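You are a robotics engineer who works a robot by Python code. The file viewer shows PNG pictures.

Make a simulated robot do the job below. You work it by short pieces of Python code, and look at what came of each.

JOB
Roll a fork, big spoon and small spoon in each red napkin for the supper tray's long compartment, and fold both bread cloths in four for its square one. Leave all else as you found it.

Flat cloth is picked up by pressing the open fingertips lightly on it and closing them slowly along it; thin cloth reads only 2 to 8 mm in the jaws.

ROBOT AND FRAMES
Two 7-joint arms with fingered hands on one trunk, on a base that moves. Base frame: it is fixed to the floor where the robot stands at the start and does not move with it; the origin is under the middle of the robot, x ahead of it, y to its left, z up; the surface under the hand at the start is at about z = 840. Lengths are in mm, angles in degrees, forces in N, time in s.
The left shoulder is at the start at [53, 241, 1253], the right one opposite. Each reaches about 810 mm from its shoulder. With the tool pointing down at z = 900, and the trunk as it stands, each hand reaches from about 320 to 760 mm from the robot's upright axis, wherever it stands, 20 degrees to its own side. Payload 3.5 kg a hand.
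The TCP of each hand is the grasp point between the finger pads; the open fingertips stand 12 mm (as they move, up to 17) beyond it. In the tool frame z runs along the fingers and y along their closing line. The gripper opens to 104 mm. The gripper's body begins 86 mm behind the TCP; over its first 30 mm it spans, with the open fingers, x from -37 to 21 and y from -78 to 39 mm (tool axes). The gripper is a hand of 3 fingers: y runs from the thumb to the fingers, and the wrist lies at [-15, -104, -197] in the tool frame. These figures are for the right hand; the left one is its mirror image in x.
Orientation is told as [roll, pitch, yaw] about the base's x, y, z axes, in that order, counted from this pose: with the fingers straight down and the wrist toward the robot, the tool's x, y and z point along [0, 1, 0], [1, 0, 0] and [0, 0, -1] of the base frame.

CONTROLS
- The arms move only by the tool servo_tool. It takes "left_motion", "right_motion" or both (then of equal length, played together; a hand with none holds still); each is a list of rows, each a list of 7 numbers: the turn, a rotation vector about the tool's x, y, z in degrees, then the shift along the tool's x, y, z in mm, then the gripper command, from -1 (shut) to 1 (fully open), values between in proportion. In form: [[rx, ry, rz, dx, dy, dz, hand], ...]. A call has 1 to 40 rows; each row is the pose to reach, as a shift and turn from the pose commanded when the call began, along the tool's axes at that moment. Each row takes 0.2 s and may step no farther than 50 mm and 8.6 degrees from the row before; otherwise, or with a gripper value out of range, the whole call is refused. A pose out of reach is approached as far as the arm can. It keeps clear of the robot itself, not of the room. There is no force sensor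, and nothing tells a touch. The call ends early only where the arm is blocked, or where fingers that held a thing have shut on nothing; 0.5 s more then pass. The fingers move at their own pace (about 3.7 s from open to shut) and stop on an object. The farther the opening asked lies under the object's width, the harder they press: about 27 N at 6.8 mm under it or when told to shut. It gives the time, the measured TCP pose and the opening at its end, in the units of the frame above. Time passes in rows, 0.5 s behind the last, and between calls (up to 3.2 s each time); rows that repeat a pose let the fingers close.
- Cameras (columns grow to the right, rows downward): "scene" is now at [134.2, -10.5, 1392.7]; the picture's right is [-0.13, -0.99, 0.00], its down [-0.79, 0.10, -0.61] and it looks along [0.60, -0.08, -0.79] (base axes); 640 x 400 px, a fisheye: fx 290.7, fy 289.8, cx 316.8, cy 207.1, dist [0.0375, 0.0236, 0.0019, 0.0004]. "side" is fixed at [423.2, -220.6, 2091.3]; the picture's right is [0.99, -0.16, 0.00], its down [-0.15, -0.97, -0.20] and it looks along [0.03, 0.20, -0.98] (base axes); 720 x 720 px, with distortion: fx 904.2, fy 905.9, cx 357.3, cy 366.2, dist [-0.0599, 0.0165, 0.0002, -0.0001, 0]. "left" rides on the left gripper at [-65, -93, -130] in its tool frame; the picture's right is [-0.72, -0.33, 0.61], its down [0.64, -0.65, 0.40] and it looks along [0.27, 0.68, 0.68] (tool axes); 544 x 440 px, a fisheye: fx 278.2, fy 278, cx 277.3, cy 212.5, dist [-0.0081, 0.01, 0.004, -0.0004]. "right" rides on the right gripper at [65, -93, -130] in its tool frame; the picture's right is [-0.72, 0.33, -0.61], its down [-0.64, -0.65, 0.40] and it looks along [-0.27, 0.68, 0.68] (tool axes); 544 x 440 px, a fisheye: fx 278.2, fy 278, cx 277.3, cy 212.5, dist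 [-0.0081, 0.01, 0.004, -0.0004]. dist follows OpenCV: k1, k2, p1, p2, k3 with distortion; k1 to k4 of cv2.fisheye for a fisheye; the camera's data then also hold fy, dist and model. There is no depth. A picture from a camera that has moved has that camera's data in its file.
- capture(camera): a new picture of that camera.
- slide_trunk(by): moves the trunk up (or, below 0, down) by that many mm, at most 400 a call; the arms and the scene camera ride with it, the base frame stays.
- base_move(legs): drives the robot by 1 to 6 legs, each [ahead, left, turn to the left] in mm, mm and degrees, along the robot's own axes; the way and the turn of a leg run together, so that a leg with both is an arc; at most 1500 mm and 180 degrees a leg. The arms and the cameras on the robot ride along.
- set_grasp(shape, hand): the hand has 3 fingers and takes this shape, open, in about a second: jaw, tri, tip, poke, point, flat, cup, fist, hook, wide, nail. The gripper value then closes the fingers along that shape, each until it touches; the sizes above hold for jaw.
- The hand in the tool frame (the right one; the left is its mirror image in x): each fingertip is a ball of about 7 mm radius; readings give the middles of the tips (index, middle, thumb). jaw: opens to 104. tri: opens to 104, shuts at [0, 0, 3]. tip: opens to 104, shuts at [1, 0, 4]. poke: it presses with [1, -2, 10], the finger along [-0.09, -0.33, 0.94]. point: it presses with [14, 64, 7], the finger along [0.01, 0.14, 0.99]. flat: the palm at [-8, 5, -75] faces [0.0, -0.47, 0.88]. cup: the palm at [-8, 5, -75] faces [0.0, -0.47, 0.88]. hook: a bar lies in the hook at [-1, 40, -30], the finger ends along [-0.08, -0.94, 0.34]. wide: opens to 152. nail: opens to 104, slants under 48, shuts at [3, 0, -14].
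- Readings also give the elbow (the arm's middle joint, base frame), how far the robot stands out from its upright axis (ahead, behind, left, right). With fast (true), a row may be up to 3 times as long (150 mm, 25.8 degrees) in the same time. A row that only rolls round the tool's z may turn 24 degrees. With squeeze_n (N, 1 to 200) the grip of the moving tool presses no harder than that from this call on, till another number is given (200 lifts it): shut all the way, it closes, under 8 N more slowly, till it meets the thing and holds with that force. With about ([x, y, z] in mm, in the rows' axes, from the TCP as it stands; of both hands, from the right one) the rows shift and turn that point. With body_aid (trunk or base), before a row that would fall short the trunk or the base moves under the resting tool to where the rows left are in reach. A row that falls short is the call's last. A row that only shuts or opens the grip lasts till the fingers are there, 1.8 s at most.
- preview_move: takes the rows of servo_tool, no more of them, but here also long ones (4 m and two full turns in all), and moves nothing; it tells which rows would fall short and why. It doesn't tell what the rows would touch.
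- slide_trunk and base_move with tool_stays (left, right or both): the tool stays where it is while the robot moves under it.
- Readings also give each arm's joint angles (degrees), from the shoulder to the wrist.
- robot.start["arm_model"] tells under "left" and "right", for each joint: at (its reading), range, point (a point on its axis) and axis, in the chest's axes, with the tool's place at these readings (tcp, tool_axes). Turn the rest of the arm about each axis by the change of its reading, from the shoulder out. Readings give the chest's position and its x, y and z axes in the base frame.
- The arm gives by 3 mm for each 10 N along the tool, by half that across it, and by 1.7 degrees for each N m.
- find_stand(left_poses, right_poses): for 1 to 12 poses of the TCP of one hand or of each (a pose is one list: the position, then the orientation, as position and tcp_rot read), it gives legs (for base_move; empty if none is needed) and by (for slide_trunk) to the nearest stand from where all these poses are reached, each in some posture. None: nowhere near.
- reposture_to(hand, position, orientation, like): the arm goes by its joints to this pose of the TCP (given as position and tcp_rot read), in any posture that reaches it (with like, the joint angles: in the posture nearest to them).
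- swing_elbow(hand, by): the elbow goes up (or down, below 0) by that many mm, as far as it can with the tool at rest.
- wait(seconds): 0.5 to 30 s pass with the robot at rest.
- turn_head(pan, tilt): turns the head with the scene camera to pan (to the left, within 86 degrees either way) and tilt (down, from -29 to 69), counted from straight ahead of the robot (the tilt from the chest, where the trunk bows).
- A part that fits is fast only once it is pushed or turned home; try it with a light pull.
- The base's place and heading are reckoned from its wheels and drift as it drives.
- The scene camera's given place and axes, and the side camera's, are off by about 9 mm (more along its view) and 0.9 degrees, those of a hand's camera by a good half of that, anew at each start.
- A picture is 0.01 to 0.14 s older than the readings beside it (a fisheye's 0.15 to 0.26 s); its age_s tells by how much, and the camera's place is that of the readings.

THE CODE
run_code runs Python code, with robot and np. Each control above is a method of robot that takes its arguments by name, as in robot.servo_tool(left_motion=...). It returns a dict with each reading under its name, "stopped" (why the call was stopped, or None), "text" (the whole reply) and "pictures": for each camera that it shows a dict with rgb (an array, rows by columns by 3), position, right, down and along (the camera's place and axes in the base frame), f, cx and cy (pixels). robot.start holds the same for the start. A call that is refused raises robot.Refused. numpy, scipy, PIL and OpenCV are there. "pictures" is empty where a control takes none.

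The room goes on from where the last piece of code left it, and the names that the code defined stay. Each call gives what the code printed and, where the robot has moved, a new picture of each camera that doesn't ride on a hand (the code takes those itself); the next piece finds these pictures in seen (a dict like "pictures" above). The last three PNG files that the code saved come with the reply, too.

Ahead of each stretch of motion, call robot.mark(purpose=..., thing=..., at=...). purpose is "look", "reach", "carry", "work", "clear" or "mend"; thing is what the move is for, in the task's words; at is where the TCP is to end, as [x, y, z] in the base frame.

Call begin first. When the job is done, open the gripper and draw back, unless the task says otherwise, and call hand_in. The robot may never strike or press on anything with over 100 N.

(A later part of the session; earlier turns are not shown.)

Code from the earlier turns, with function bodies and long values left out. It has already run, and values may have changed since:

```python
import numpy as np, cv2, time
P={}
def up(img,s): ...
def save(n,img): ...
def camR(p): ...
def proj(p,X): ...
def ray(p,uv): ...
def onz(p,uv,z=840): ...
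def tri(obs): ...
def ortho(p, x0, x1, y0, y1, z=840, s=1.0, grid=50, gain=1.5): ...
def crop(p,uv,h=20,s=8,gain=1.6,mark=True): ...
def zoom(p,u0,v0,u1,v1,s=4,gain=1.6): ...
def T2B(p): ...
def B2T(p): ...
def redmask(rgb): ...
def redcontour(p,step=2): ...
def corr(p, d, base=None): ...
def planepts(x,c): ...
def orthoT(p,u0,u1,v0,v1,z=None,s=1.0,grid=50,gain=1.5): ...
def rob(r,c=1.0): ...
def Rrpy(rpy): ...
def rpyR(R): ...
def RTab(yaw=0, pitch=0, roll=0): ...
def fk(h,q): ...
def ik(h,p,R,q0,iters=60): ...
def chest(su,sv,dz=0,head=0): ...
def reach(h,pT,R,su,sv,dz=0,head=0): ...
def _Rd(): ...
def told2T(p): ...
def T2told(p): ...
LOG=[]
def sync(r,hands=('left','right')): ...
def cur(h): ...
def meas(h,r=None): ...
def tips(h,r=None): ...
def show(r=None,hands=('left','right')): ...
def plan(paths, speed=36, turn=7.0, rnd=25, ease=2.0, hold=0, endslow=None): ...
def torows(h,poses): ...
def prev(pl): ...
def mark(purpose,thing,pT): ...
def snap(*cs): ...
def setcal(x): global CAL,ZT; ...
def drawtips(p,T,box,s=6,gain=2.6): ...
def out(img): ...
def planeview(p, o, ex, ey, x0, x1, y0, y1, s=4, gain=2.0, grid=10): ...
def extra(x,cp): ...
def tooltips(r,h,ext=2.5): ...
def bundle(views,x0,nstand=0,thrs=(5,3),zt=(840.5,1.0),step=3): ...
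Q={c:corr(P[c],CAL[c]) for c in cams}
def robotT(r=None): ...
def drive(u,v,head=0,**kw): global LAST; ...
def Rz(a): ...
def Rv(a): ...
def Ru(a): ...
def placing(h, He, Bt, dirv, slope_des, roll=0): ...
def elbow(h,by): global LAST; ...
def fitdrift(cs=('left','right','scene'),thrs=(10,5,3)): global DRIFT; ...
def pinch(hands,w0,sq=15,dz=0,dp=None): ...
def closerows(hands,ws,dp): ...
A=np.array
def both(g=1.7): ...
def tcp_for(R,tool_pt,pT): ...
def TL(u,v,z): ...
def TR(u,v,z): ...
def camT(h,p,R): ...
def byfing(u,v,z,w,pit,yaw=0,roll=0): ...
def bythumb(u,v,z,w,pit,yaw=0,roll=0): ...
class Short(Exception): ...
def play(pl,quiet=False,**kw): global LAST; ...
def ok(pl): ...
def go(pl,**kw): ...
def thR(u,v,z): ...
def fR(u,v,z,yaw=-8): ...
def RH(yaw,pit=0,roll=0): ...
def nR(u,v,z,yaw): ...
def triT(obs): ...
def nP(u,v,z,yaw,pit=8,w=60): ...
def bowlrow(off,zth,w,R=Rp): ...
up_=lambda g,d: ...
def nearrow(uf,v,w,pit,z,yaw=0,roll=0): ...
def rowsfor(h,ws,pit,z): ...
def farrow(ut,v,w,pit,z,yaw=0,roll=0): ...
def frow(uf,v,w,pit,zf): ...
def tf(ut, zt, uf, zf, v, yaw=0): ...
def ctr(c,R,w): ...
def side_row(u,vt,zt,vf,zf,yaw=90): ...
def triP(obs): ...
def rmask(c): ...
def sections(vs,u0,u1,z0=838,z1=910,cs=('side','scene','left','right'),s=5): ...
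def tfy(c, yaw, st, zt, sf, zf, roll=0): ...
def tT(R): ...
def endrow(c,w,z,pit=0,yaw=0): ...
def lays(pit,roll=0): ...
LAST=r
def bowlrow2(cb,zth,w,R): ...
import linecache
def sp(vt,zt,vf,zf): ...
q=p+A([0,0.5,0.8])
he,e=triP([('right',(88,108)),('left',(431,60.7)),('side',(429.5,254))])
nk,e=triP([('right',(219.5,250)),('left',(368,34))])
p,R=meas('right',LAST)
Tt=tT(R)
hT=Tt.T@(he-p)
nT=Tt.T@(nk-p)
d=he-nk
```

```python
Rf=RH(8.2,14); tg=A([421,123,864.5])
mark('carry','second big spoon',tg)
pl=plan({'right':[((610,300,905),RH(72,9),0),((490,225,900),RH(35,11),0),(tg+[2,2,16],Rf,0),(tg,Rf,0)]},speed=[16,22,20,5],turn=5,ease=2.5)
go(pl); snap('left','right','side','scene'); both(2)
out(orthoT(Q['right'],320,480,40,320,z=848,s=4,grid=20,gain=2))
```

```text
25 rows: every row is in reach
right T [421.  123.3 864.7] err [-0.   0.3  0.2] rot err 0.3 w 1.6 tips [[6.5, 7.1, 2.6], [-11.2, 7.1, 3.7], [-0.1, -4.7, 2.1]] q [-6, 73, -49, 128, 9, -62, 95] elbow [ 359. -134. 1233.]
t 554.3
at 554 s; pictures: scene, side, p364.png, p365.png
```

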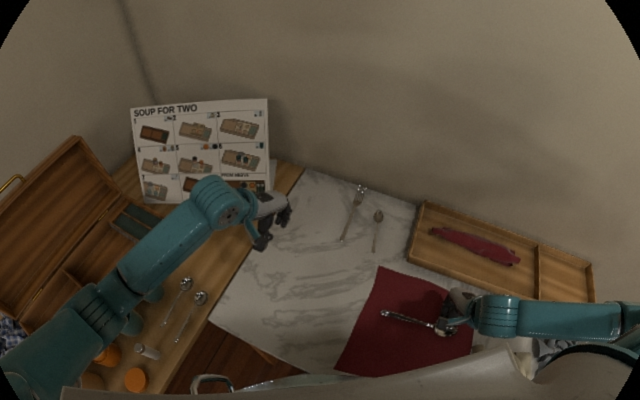

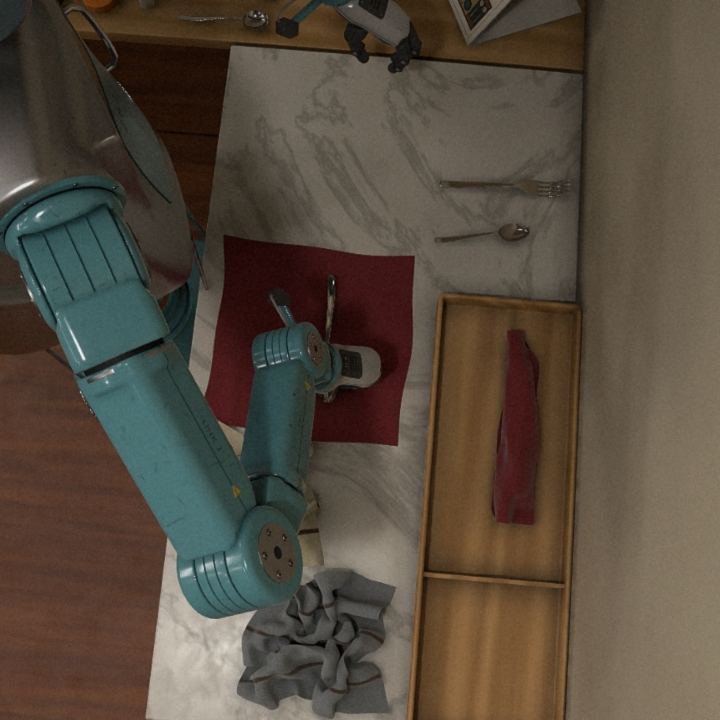

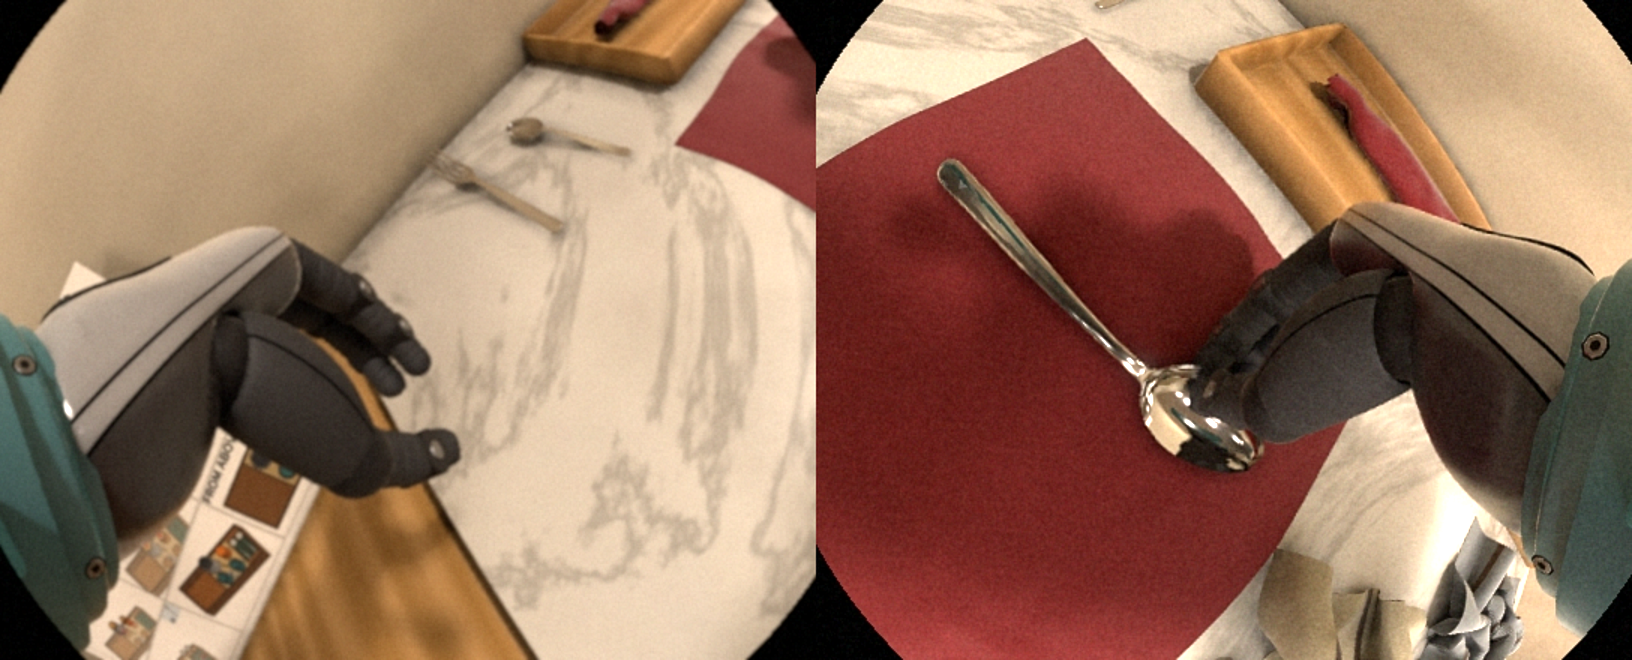

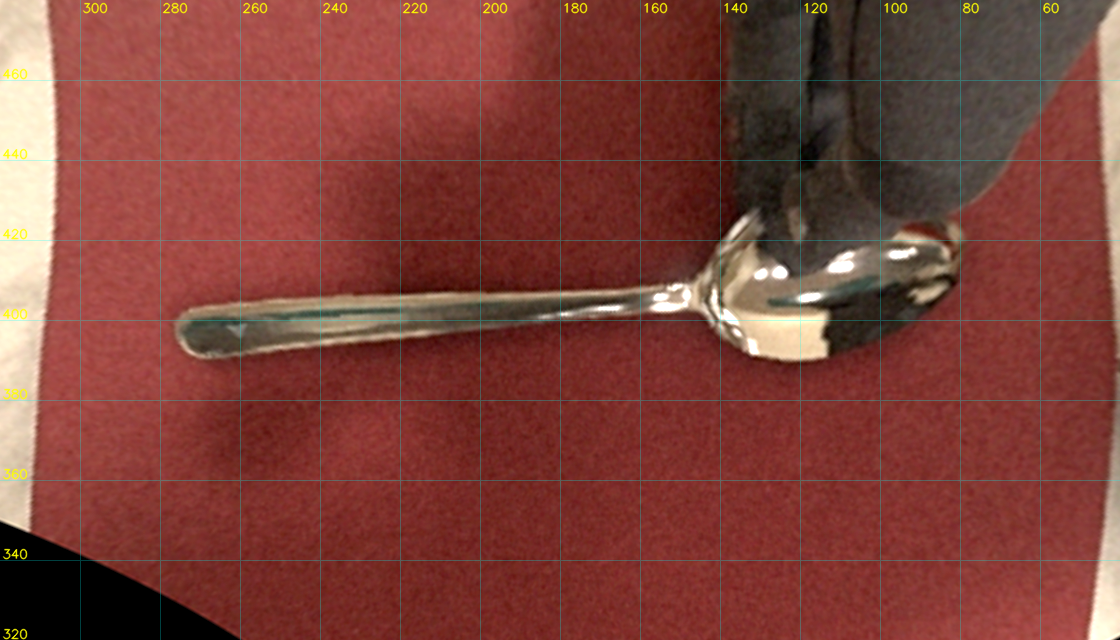

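```python
Rf=RH(5.5,14); tg=A([420,122.5,862.5])
go(plan({'right':[(tg,Rf,0)]},speed=4,turn=2.5,ease=1.0))
mark('clear','second big spoon',tg+[9,0,30])
go(plan({'right':[(tg+[5,0,-1],Rf,12),(tg+[9,0,0],Rf,22),(tg+[9,0,28],Rf,24)]},speed=[5,5,12],ease=1.0))
snap('right','side','scene')
out(orthoT(Q['right'],320,480,40,320,z=848,s=4,grid=20,gain=2))
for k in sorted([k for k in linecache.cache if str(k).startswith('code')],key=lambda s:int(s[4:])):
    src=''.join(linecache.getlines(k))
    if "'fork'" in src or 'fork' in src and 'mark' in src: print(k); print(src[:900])
```

```text
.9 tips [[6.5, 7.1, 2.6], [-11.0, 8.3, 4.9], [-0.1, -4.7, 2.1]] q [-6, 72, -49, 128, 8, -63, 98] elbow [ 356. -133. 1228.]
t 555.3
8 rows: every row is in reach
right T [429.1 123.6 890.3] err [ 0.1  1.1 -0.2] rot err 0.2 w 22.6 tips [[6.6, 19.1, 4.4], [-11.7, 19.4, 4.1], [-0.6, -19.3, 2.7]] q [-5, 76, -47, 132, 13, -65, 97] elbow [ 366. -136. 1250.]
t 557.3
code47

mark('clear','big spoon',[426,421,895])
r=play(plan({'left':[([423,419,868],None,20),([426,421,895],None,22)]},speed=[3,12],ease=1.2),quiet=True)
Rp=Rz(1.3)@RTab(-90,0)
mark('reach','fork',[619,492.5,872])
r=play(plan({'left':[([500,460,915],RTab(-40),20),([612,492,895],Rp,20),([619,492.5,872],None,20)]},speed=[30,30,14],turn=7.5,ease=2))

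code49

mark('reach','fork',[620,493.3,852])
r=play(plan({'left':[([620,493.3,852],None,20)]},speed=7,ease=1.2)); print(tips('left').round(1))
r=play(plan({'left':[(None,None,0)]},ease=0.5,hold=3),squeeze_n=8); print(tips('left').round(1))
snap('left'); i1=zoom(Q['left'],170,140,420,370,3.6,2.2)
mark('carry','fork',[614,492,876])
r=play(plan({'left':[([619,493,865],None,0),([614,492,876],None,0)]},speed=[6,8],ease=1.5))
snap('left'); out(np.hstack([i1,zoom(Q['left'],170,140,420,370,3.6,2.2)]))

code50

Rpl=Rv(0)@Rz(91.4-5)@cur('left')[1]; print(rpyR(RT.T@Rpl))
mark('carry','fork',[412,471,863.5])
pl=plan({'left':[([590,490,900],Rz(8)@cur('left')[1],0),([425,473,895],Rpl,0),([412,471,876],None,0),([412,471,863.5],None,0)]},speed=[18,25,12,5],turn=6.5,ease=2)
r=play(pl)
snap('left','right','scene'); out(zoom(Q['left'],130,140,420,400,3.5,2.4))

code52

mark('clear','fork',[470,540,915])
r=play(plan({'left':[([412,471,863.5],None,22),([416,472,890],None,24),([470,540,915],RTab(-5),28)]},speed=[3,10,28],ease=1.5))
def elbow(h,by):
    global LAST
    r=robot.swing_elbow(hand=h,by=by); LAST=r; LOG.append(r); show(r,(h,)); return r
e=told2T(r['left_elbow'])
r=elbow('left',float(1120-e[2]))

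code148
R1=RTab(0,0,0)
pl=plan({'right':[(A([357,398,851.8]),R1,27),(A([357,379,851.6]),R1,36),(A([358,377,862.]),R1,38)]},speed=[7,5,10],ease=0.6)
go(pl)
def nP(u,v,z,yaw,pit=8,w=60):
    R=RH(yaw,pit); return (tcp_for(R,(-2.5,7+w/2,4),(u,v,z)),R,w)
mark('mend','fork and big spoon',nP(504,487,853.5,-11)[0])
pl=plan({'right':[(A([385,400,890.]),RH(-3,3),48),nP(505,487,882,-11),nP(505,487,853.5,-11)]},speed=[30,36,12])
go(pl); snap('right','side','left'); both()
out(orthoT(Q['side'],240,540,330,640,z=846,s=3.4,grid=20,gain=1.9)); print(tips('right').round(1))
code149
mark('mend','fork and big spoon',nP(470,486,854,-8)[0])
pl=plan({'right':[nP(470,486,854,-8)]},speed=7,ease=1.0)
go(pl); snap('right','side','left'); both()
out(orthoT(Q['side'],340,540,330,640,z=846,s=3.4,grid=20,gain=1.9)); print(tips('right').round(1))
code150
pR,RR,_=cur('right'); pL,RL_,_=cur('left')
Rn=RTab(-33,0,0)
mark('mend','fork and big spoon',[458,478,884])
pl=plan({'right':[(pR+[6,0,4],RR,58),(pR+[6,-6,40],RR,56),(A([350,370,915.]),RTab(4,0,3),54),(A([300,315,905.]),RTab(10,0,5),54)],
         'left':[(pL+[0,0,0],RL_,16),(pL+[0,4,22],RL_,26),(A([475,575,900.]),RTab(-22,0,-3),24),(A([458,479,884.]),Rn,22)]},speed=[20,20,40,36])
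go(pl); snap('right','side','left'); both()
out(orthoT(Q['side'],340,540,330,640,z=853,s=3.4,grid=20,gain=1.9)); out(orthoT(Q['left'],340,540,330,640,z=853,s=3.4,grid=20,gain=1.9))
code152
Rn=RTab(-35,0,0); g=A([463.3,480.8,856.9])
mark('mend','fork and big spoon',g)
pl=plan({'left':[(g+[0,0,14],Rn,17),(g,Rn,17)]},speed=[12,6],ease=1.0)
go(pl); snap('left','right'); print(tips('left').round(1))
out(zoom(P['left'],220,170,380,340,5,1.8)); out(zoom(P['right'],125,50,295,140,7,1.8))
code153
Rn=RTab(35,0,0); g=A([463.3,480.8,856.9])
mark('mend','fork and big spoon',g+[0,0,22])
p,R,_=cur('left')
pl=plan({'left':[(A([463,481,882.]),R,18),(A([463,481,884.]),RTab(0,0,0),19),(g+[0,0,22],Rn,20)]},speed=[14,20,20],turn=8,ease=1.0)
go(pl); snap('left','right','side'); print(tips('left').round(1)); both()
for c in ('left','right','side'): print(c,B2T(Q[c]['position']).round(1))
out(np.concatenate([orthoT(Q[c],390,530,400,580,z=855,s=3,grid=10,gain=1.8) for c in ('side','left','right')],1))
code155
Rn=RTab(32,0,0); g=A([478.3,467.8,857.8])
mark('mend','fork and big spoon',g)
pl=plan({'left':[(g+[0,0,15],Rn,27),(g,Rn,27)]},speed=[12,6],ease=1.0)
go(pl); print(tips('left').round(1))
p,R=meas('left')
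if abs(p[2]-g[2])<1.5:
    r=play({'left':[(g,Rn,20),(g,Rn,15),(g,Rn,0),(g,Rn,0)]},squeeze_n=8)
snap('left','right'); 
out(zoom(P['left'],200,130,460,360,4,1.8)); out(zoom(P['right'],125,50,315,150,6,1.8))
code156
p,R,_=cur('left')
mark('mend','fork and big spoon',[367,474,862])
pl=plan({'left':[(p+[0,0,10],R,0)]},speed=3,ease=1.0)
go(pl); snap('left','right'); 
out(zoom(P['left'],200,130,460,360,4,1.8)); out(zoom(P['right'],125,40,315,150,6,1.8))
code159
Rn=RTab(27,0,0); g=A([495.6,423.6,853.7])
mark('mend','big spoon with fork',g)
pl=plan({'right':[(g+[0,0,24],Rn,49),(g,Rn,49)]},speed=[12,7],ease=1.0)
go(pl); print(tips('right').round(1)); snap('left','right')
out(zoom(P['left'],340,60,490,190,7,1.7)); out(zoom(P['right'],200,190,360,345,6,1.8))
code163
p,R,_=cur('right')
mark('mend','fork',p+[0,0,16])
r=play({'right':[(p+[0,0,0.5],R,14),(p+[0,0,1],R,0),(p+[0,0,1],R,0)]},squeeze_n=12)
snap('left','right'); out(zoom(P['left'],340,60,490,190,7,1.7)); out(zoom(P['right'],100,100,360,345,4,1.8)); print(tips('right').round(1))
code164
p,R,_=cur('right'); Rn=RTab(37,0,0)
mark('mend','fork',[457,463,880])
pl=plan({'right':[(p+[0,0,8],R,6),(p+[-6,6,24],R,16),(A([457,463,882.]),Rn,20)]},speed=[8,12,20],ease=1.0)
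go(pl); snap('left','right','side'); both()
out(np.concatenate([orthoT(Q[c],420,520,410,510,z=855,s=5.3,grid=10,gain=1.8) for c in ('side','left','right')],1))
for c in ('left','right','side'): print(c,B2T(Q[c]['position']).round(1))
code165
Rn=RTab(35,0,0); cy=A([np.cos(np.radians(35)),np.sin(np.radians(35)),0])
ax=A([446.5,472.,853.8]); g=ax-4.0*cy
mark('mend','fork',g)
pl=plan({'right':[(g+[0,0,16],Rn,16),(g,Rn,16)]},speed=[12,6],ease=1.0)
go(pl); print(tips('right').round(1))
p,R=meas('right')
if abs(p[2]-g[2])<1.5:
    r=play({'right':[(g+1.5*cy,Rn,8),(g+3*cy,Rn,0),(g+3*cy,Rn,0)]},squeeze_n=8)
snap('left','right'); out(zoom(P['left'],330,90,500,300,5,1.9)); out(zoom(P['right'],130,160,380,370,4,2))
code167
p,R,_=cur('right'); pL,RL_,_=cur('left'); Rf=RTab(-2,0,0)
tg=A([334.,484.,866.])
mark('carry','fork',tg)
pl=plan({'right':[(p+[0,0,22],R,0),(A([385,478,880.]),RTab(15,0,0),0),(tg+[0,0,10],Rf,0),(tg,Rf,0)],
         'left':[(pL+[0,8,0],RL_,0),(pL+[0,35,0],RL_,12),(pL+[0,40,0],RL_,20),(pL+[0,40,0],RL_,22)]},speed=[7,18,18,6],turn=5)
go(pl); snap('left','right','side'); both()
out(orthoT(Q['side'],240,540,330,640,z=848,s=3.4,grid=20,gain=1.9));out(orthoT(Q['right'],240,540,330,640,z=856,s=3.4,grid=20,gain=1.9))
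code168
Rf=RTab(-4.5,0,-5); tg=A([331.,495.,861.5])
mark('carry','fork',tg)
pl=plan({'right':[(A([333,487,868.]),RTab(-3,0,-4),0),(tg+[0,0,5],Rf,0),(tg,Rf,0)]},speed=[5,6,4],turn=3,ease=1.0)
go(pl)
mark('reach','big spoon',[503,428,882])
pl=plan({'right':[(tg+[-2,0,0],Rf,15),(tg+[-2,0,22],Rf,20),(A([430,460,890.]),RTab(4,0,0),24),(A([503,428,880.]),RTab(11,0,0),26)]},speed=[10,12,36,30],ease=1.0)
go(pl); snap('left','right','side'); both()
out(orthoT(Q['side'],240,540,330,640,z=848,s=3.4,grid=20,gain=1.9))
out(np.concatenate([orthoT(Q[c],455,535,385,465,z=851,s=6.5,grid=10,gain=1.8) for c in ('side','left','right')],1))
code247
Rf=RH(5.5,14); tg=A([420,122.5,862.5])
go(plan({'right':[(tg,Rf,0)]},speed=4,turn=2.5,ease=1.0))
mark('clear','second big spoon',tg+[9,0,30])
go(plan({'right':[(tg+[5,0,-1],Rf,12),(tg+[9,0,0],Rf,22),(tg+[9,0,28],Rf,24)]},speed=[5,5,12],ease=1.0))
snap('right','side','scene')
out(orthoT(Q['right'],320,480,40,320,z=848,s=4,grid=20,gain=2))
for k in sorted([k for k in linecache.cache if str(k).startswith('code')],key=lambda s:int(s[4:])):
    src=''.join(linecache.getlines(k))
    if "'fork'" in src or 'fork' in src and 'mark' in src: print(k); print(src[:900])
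at 557 s; pictures: scene, side, p366.png
```

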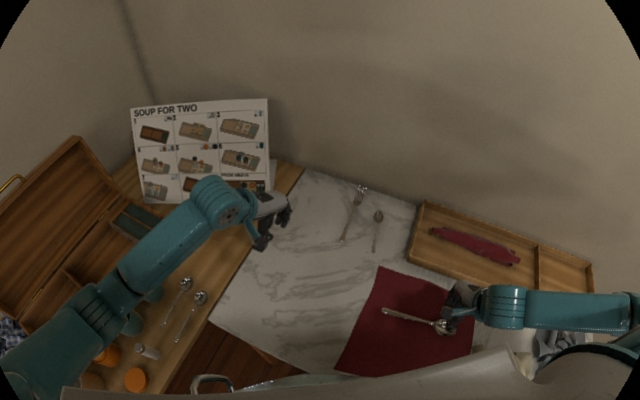

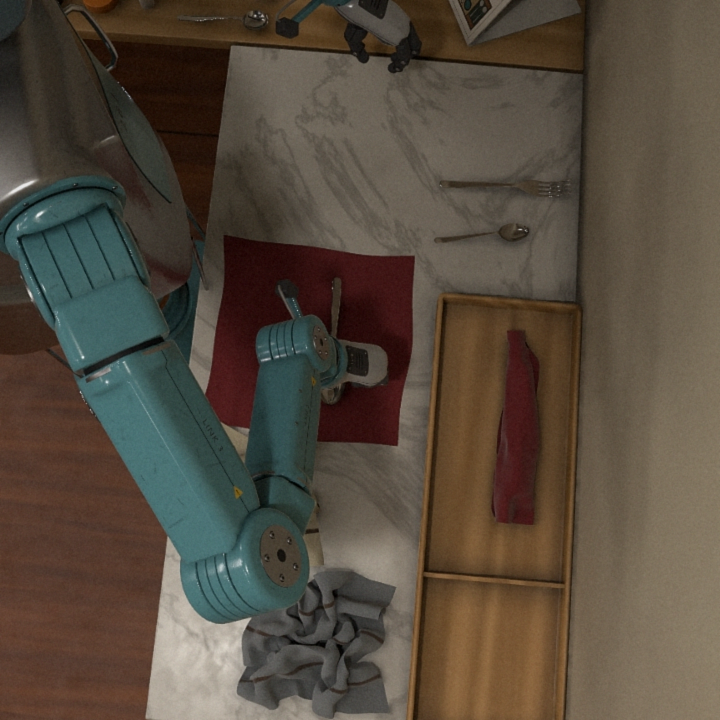

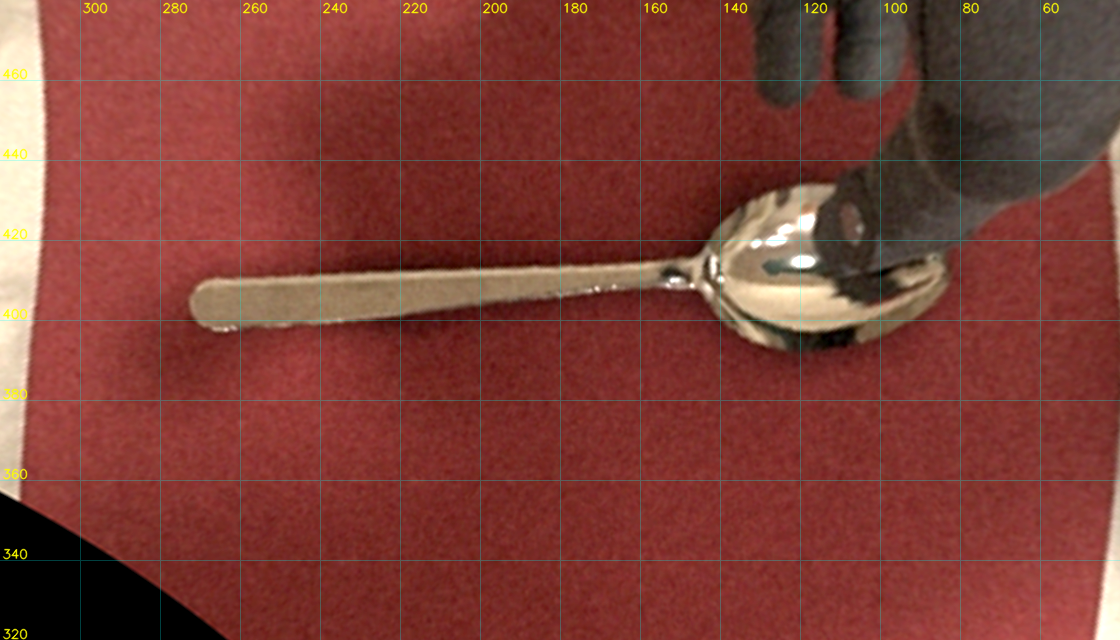

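```python
Rn=RH(92,0)
mark('reach','second fork',(626,439,852))
pl=plan({'right':[((470,200,905),RH(30,8),22),((600,400,900),RH(85,0),20),((626,438.5,874),Rn,20)]},speed=[30,34,14],turn=7.5,ease=2)
go(pl,squeeze_n=8); snap('left','right','side'); both(2)
out(np.hstack([orthoT(Q[c_],530,750,400,480,z=851,s=4.5,grid=10,gain=2) for c_ in ('right','left','side')])); print(tips('right').round(1))
```

```text
17 rows: every row is in reach
right T [625.6 439.5 874.6] err [-0.4  1.   0.6] rot err 0.4 w 20.8 tips [[5.0, 16.7, 3.5], [-11.6, 18.1, 3.8], [-0.2, -18.5, 2.8]] q [54, 21, -60, 41, 90, -49, -61] elbow [ 452.  159. 1173.]
t 561.2
[[620.1 456.1 871.1]
 [636.7 458.  870.8]
 [626.3 421.1 871.8]]
at 561 s; pictures: scene, side, p367.png, p368.png
```

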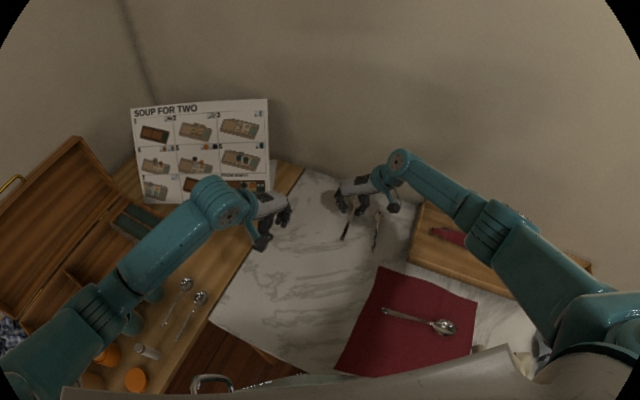

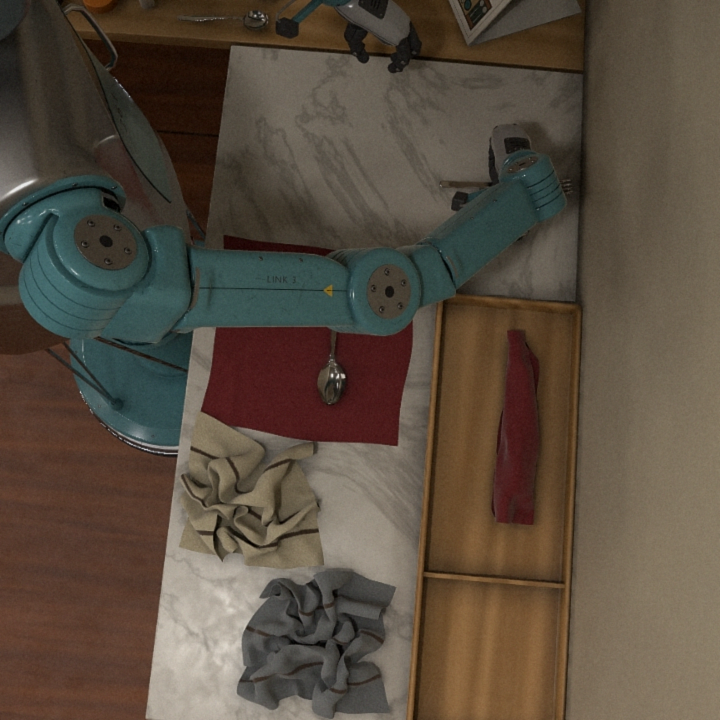

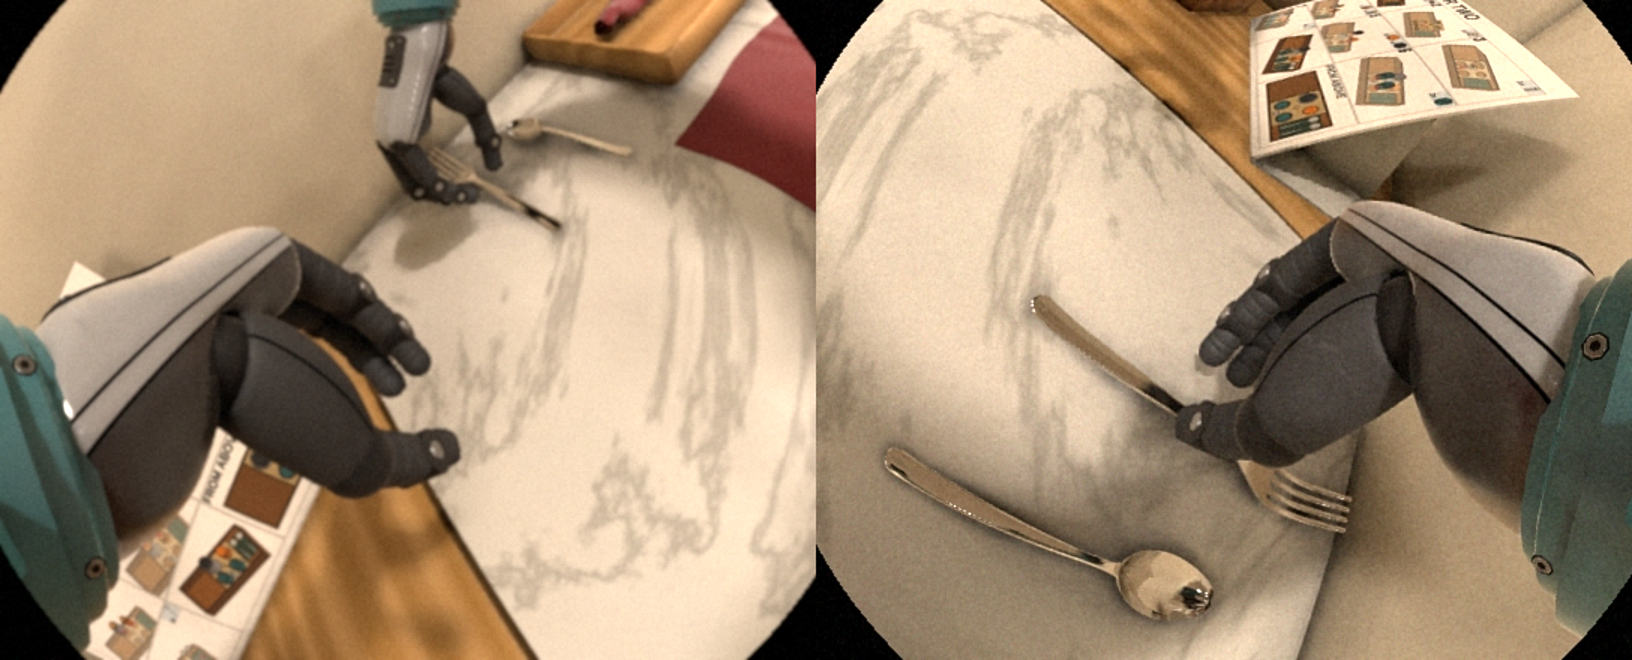

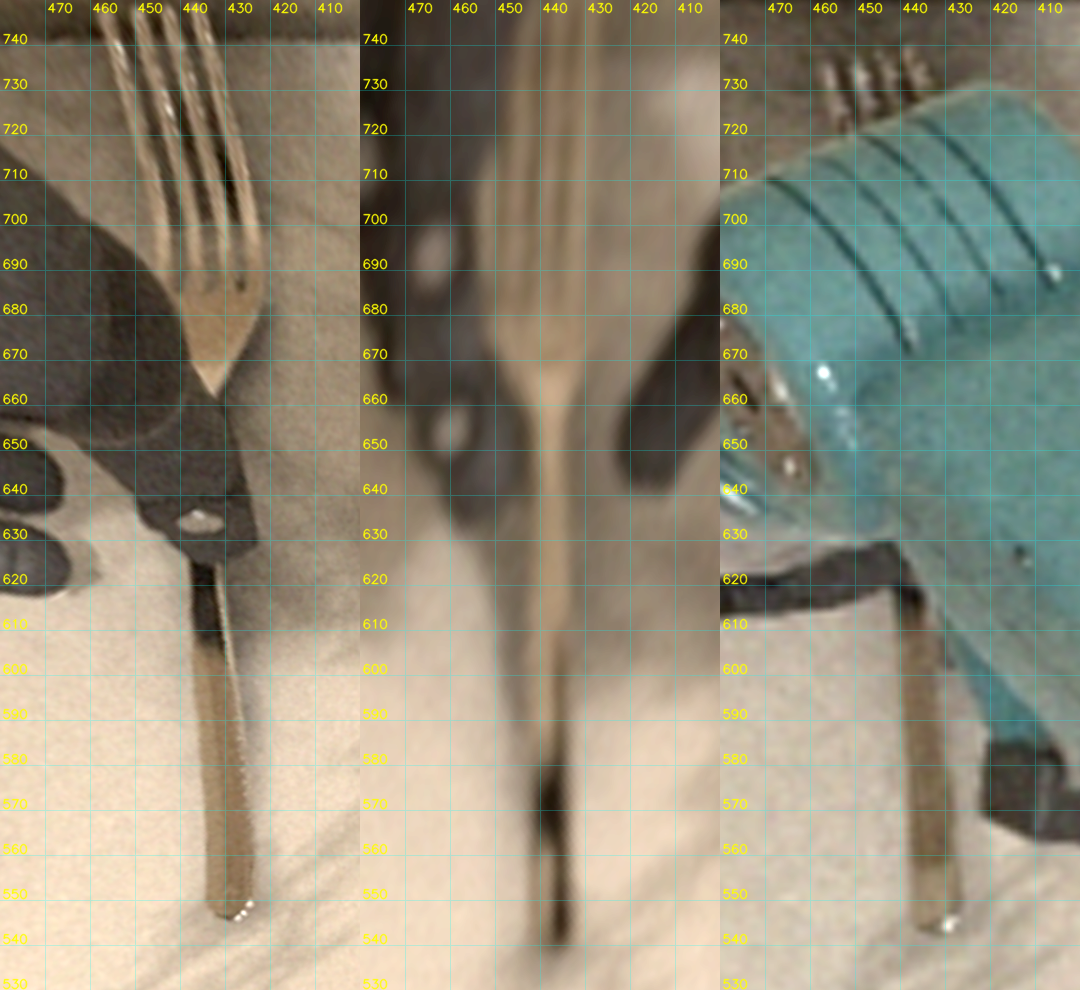

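```python
g=A([626,434.8,851.4])
go(plan({'right':[(g+[0,0,12],Rn,20),(g,Rn,20)]},speed=[10,6],ease=1.2),squeeze_n=8); print(tips('right').round(1))
r=play(plan({'right':[(None,None,0)]},ease=0.5,hold=3),squeeze_n=8); print(tips('right').round(1))
snap('right'); i1=zoom(P['right'],120,170,380,380,3,2.2)
if r['right_width']>3:
    mark('carry','second fork',(385,166,862))
    go(plan({'right':[(g+[-1,0,13],None,0),(g+[-6,-1,26],None,0)]},speed=[6,8],ease=1.5))
snap('left','right','side'); out(np.hstack([i1,zoom(P['right'],120,170,380,380,3,2.2)])); both(2)
```

```text
5 rows: every row is in reach
right T [626.6 435.5 852. ] err [0.6 0.7 0.6] rot err 0.1 w 21.1 tips [[5.0, 16.7, 3.5], [-11.6, 18.1, 3.8], [-0.2, -18.5, 2.8]] q [54, 16, -57, 31, 92, -49, -70] elbow [ 444.  179. 1170.]
t 562.7
[[621.  452.  848.5]
 [637.6 454.  848.2]
 [627.4 417.  849.2]]
right T [626.6 436.  852.3] err [0.6 1.2 0.9] rot err 0.1 w 10.2 tips [[6.2, 10.1, 3.1], [-11.0, 9.4, 2.8], [1.1, -9.9, 1.2]] q [54, 16, -57, 31, 92, -48, -70] elbow [ 444.  179. 1170.]
t 564.7
[[620.  445.9 849.2]
 [637.3 445.8 849.5]
 [625.8 426.  851.1]]
6 rows: every row is in reach
STOPPED: stopped in row 6 (right hand): the held thing left the tool; the commanded pose is now the measured one
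right T [620.8 434.6 877.5] err [0.8 0.8 0.1] rot err 0.1 w 0.0 tips [[6.0, 4.4, 3.8], [-11.1, 3.8, 3.7], [-0.5, -5.9, 2.9]] q [52, 23, -59, 46, 88, -49, -59] elbow [ 452.  145. 1170.]
t 566.2
STOPPED stopped in row 6 (right hand): the held thing left the tool; the commanded pose is now the measured one []
Traceback (most recent call last):
  File "code249", line 7, in <module>
    go(plan({'right':[(g+[-1,0,13],None,0),(g+[-6,-1,26],None,0)]},speed=[6,8],ease=1.5))
    ~~^^^^^^^^^^^^^^^^^^^^^^^^^^^^^^^^^^^^^^^^^^^^^^^^^^^^^^^^^^^^^^^^^^^^^^^^^^^^^^^^^^^
  File "code107", line 10, in go
    return play(pl,**kw)
  File "code106", line 12, in play
    show(r,tuple(pl)); print('STOPPED',r['stopped'],short); sync(r,tuple(pl)); raise Short()
                                                                               ^^^^^^^^^^^^^
Short
at 566 s; pictures: scene, side
```

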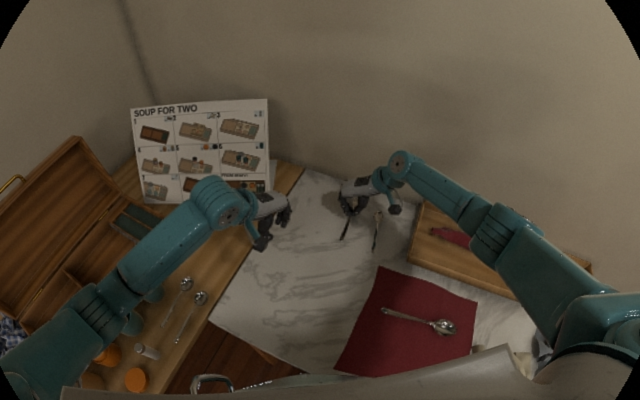

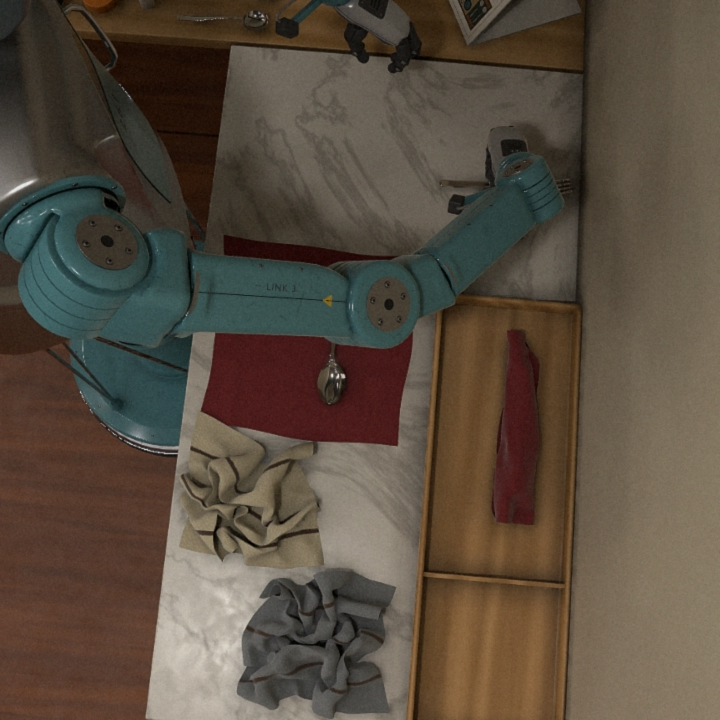

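```python
snap('left','right','side'); out(np.hstack([i1,zoom(P['right'],120,170,380,380,3,2.2)]))
out(np.hstack([orthoT(Q[c_],530,750,400,480,z=849,s=4.5,grid=10,gain=2) for c_ in ('right','left','side')]))
for r in LOG:
    if 'left_position' in r and 40<r['t']<130 and r['left_width']<12:
        p=told2T(r['left_position']); print(round(r['t'],1),p.round(1),np.round(r['left_tcp_rot'],1),r['left_width'],r['left_fingertips'])
```

```text
40.7 [605.4 566.7 879.7] [   7.1   -0.2 -106.7] 0.0 [[-5.1, 5.4, 5.0], [11.3, 3.0, 3.9], [-0.1, -6.7, 2.7]]
44.7 [605.4 566.6 879.7] [   7.1   -0.2 -106.7] 0.0 [[-6.3, 5.3, 4.3], [11.3, 3.0, 3.9], [0.5, -3.5, 2.7]]
48.5 [605.4 566.7 879.7] [   7.1   -0.2 -106.7] 0.0 [[-6.3, 5.3, 4.3], [11.3, 3.0, 3.9], [0.5, -3.5, 2.7]]
52.9 [608.6 575.8 854.4] [   7.1   -0.2 -107.8] 7.1 [[-6.5, 9.5, 3.7], [10.9, 10.7, 3.1], [-0.5, -7.4, 2.2]]
54.6 [602.8 573.7 877.9] [   7.1   -0.2 -107.7] 2.8 [[-7.1, 6.4, 3.7], [11.1, 8.0, 2.9], [0.3, -5.0, 1.8]]
56.5 [592.4 570.  915. ] [   7.1   -0.2 -107.7] 0.0 [[-6.3, 6.0, 4.4], [10.8, 4.9, 2.6], [0.3, -5.0, 1.8]]
65.8 [554.1 578.3 856.7] [   3.1    0.1 -119.4] 9.9 [[-5.1, 9.2, 3.4], [11.0, 9.2, 1.4], [-0.8, -3.3, -0.1]]
67.3 [549.2 572.3 884.8] [   3.1    0.  -119.4] 5.3 [[-6.0, 7.1, 3.2], [11.8, 7.7, 2.6], [0.2, -4.1, 0.1]]
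68.6 [539.6 566.5 905.6] [   3.1    0.  -119.3] 5.3 [[-6.0, 7.1, 3.2], [11.8, 7.7, 2.6], [0.2, -4.1, 0.1]]
73.6 [425.7 412.9 868.5] [ 11.6  11.4 -11. ] 4.3 [[-6.0, 7.1, 3.2], [11.8, 8.4, 4.1], [0.2, -4.1, 0.1]]
83.8 [623.6 485.  851.9] [   0.1    0.1 -103.3] 11.2 [[-6.1, 10.9, 3.1], [11.0, 11.9, 3.0], [0.3, -9.3, 2.0]]
85.5 [617.7 483.5 876. ] [   0.1    0.1 -103.3] 11.2 [[-6.1, 10.9, 3.1], [11.1, 10.4, 2.3], [0.3, -9.3, 2.0]]
89.9 [415.6 464.3 863.7] [  0.   -0.2 -16.8] 11.2 [[-6.1, 10.9, 3.1], [11.1, 10.4, 2.3], [0.3, -9.3, 2.0]]
104.6 [485.5 588.7 853.3] [  0.   -2.9 -14.7] 0.0 [[-5.7, 3.9, 4.9], [10.5, 2.6, 3.5], [-0.3, -5.2, 4.0]]
110.9 [493.1 589.4 851. ] [  0.    0.9 -14.7] 10.8 [[-5.9, 8.4, 1.3], [11.1, 11.0, 1.5], [-0.1, -2.6, -0.4]]
112.6 [493.4 588.8 851.7] [  0.    0.9 -14.7] 2.5 [[-5.1, 6.4, 3.3], [11.2, 4.9, 1.5], [0.6, -0.4, -0.5]]
115.5 [493.9 589.5 852.3] [  0.    0.8 -14.7] 0.0 [[-5.7, 2.9, 3.4], [9.9, 1.1, 4.3], [1.2, -2.3, 2.8]]
118.0 [494.  589.5 852.3] [  0.    0.8 -14.7] 0.0 [[-5.7, 2.9, 3.4], [9.9, 1.1, 4.3], [1.2, -2.3, 2.8]]
120.0 [493.9 589.5 852.3] [  0.    0.8 -14.7] 0.0 [[-5.7, 2.9, 3.4], [9.9, 1.1, 4.3], [1.2, -2.3, 2.8]]
121.5 [490.7 589.4 871.6] [ -0.1  -0.1 -14.7] 0.0 [[-7.0, 4.3, 3.7], [11.0, 3.1, 3.6], [0.8, -3.1, 3.0]]
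124.5 [450.1 590.2 914.6] [  0.1 -11.9 -14.7] 0.0 [[-6.8, 3.2, 5.0], [10.1, 2.2, 3.1], [0.7, -3.3, 2.1]]
at 566 s; pictures: p369.png, p370.png
```

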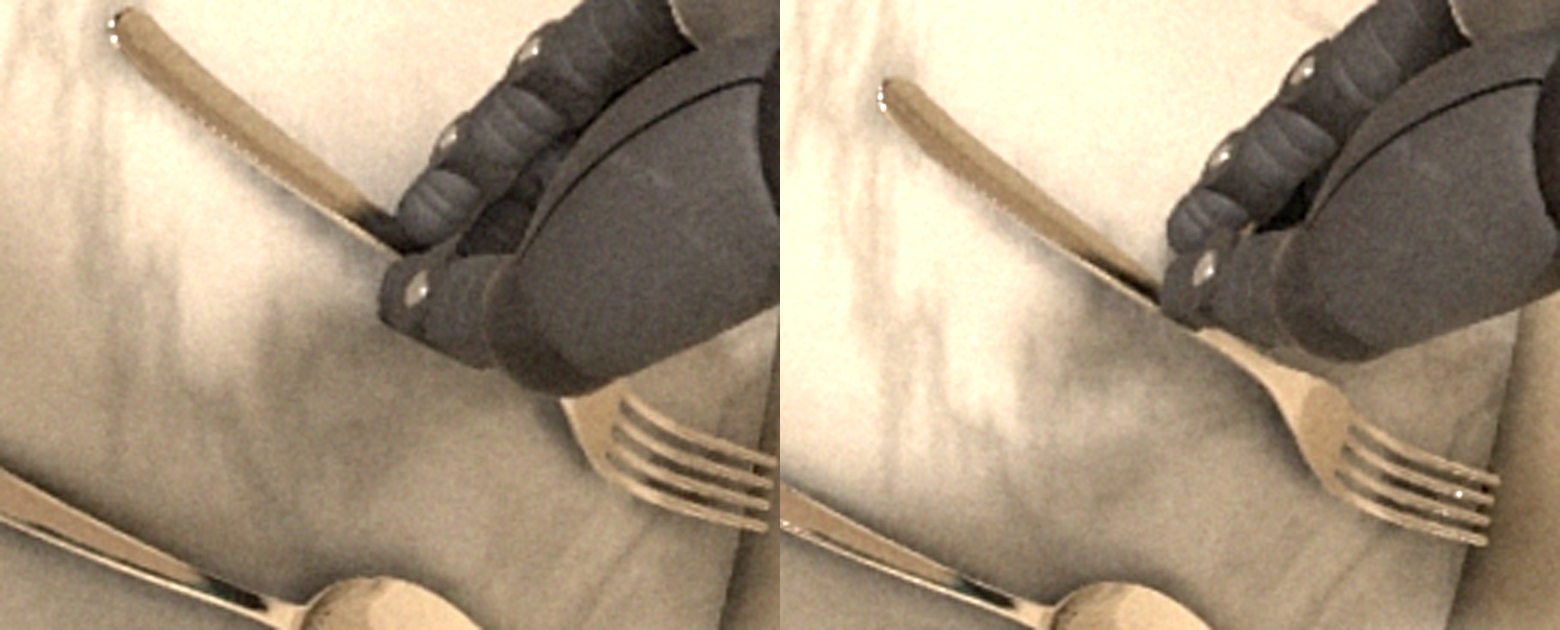

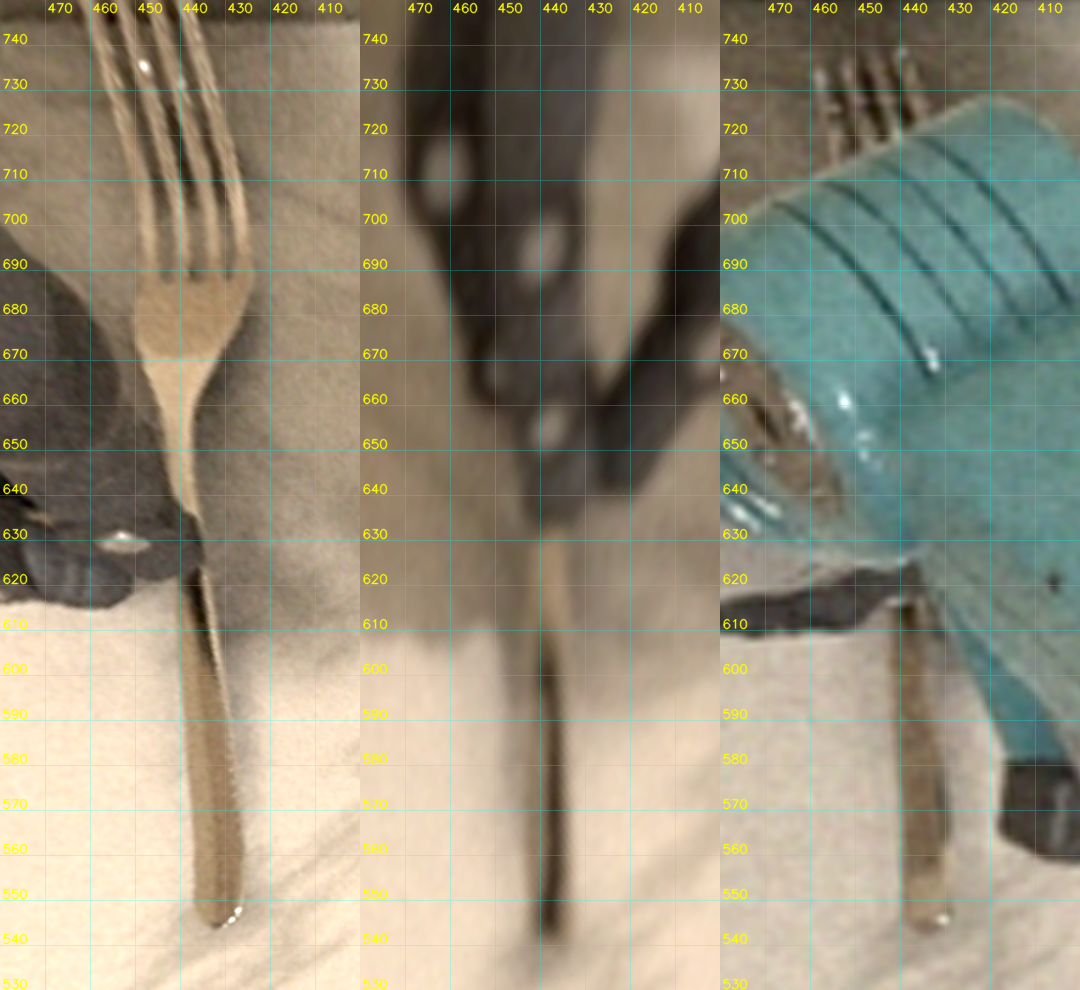

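```python
Rn=RH(92,-2); g=A([643,438.0,850.6])
mark('mend','second fork',g)
go(plan({'right':[(g+[-4,0,20],Rn,17),(g,Rn,17)]},speed=[8,7],ease=1.2),squeeze_n=8); print(tips('right').round(1))
r=play(plan({'right':[(None,None,0)]},ease=0.5,hold=3),squeeze_n=8); print(tips('right').round(1))
snap('right'); i1=zoom(P['right'],120,170,380,380,3,2.2)
if r['right_width']>3:
    mark('carry','second fork',(385,166,862))
    go(plan({'right':[(g+[-1,0,13],None,0),(g+[-6,-1,28],None,0)]},speed=[5,8],ease=1.5))
snap('left','right','side'); out(np.hstack([i1,zoom(P['right'],120,170,380,380,3,2.2)])); both(2)
```

```text
8 rows: right hand would fall short: row 7, 8 (row 7: the arm is stretched; short by 5.0 mm and 0.0 degrees; the last pose is in reach with the trunk moved by -100.0 mm; with body_aid the robot looks for a place from which the rows are in reach)
Traceback (most recent call last):
  File "code251", line 3, in <module>
    go(plan({'right':[(g+[-4,0,20],Rn,17),(g,Rn,17)]},speed=[8,7],ease=1.2),squeeze_n=8); print(tips('right').round(1))
    ~~^^^^^^^^^^^^^^^^^^^^^^^^^^^^^^^^^^^^^^^^^^^^^^^^^^^^^^^^^^^^^^^^^^^^^^^^^^^^^^^^^^
  File "code107", line 9, in go
    if not ok(pl): raise Short()
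                   ^^^^^^^^^^^^^
Short
at 566 s; pictures: scene, side
```

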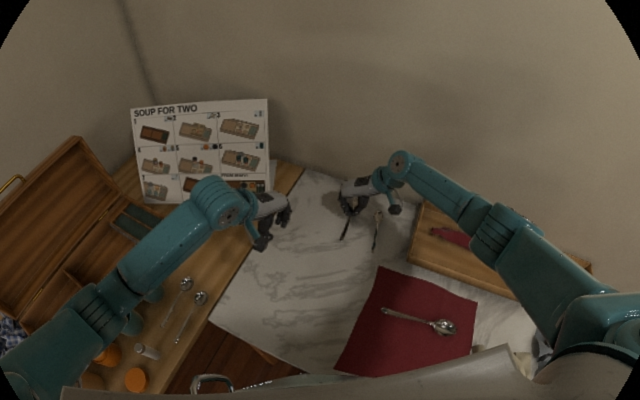

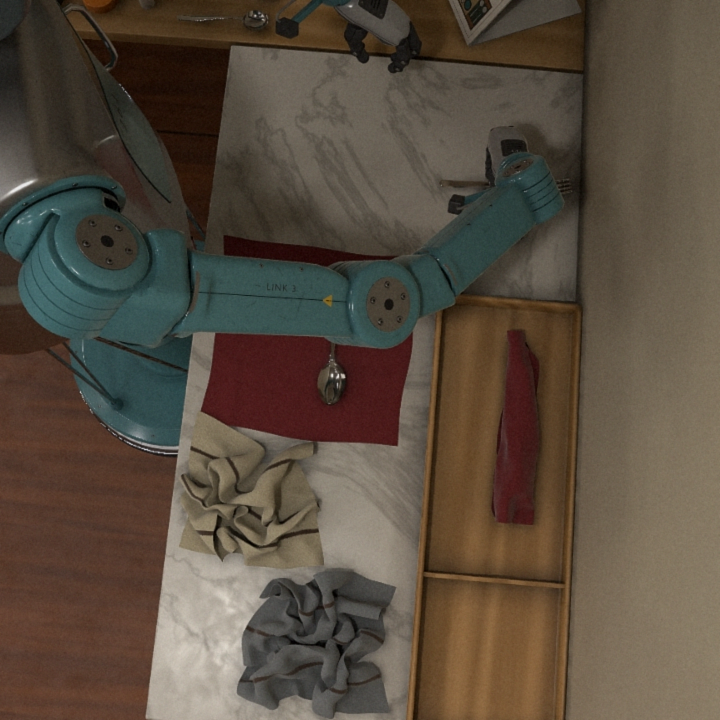

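```python
Rn=RH(92,-2,-5); g=A([642,438.0,850.4])
mark('mend','second fork',g)
go(plan({'right':[(g+[-4,0,20],Rn,17),(g,Rn,17)]},speed=[8,7],ease=1.2),squeeze_n=8); print(tips('right').round(1))
r=play(plan({'right':[(None,None,0)]},ease=0.5,hold=3),squeeze_n=8); print(tips('right').round(1))
snap('right'); i1=zoom(P['right'],120,170,380,380,3,2.2)
if r['right_width']>3:
    mark('carry','second fork',(385,166,862))
    go(plan({'right':[(g+[-1,0,13],None,0),(g+[-6,-1,28],None,0)]},speed=[5,8],ease=1.5))
snap('left','right','side'); out(np.hstack([i1,zoom(P['right'],120,170,380,380,3,2.2)])); both(2)
```

```text
8 rows: every row is in reach
right T [642.2 439.3 852.8] err [0.2 1.3 2.4] rot err 0.2 w 18.0 tips [[6.4, 15.1, 4.3], [-10.9, 15.2, 4.2], [1.2, -17.0, 4.4]] q [52, 17, -55, 32, 91, -44, -74] elbow [ 443.  175. 1166.]
t 568.3
[[635.6 454.3 848.5]
 [652.8 455.  850.2]
 [641.9 422.4 847.7]]
right T [642.1 438.6 851.3] err [0.1 0.6 0.9] rot err 0.2 w 11.8 tips [[5.3, 10.5, 2.8], [-11.1, 10.2, 2.6], [1.0, -9.5, 0.5]] q [52, 17, -55, 32, 91, -44, -74] elbow [ 443.  175. 1166.]
t 570.4
[[636.7 449.1 848.4]
 [653.  449.3 850.1]
 [641.5 429.1 850.3]]
7 rows: every row is in reach
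right T [636.3 436.2 877.9] err [ 0.3 -0.8 -0.5] rot err 0.2 w 9.3 tips [[5.8, 8.7, 3.4], [-10.5, 9.0, 3.2], [1.0, -9.5, 0.5]] q [51, 24, -58, 47, 86, -45, -61] elbow [ 450.  140. 1166.]
t 572.2
at 572 s; pictures: scene, side, p371.png, p372.png
```

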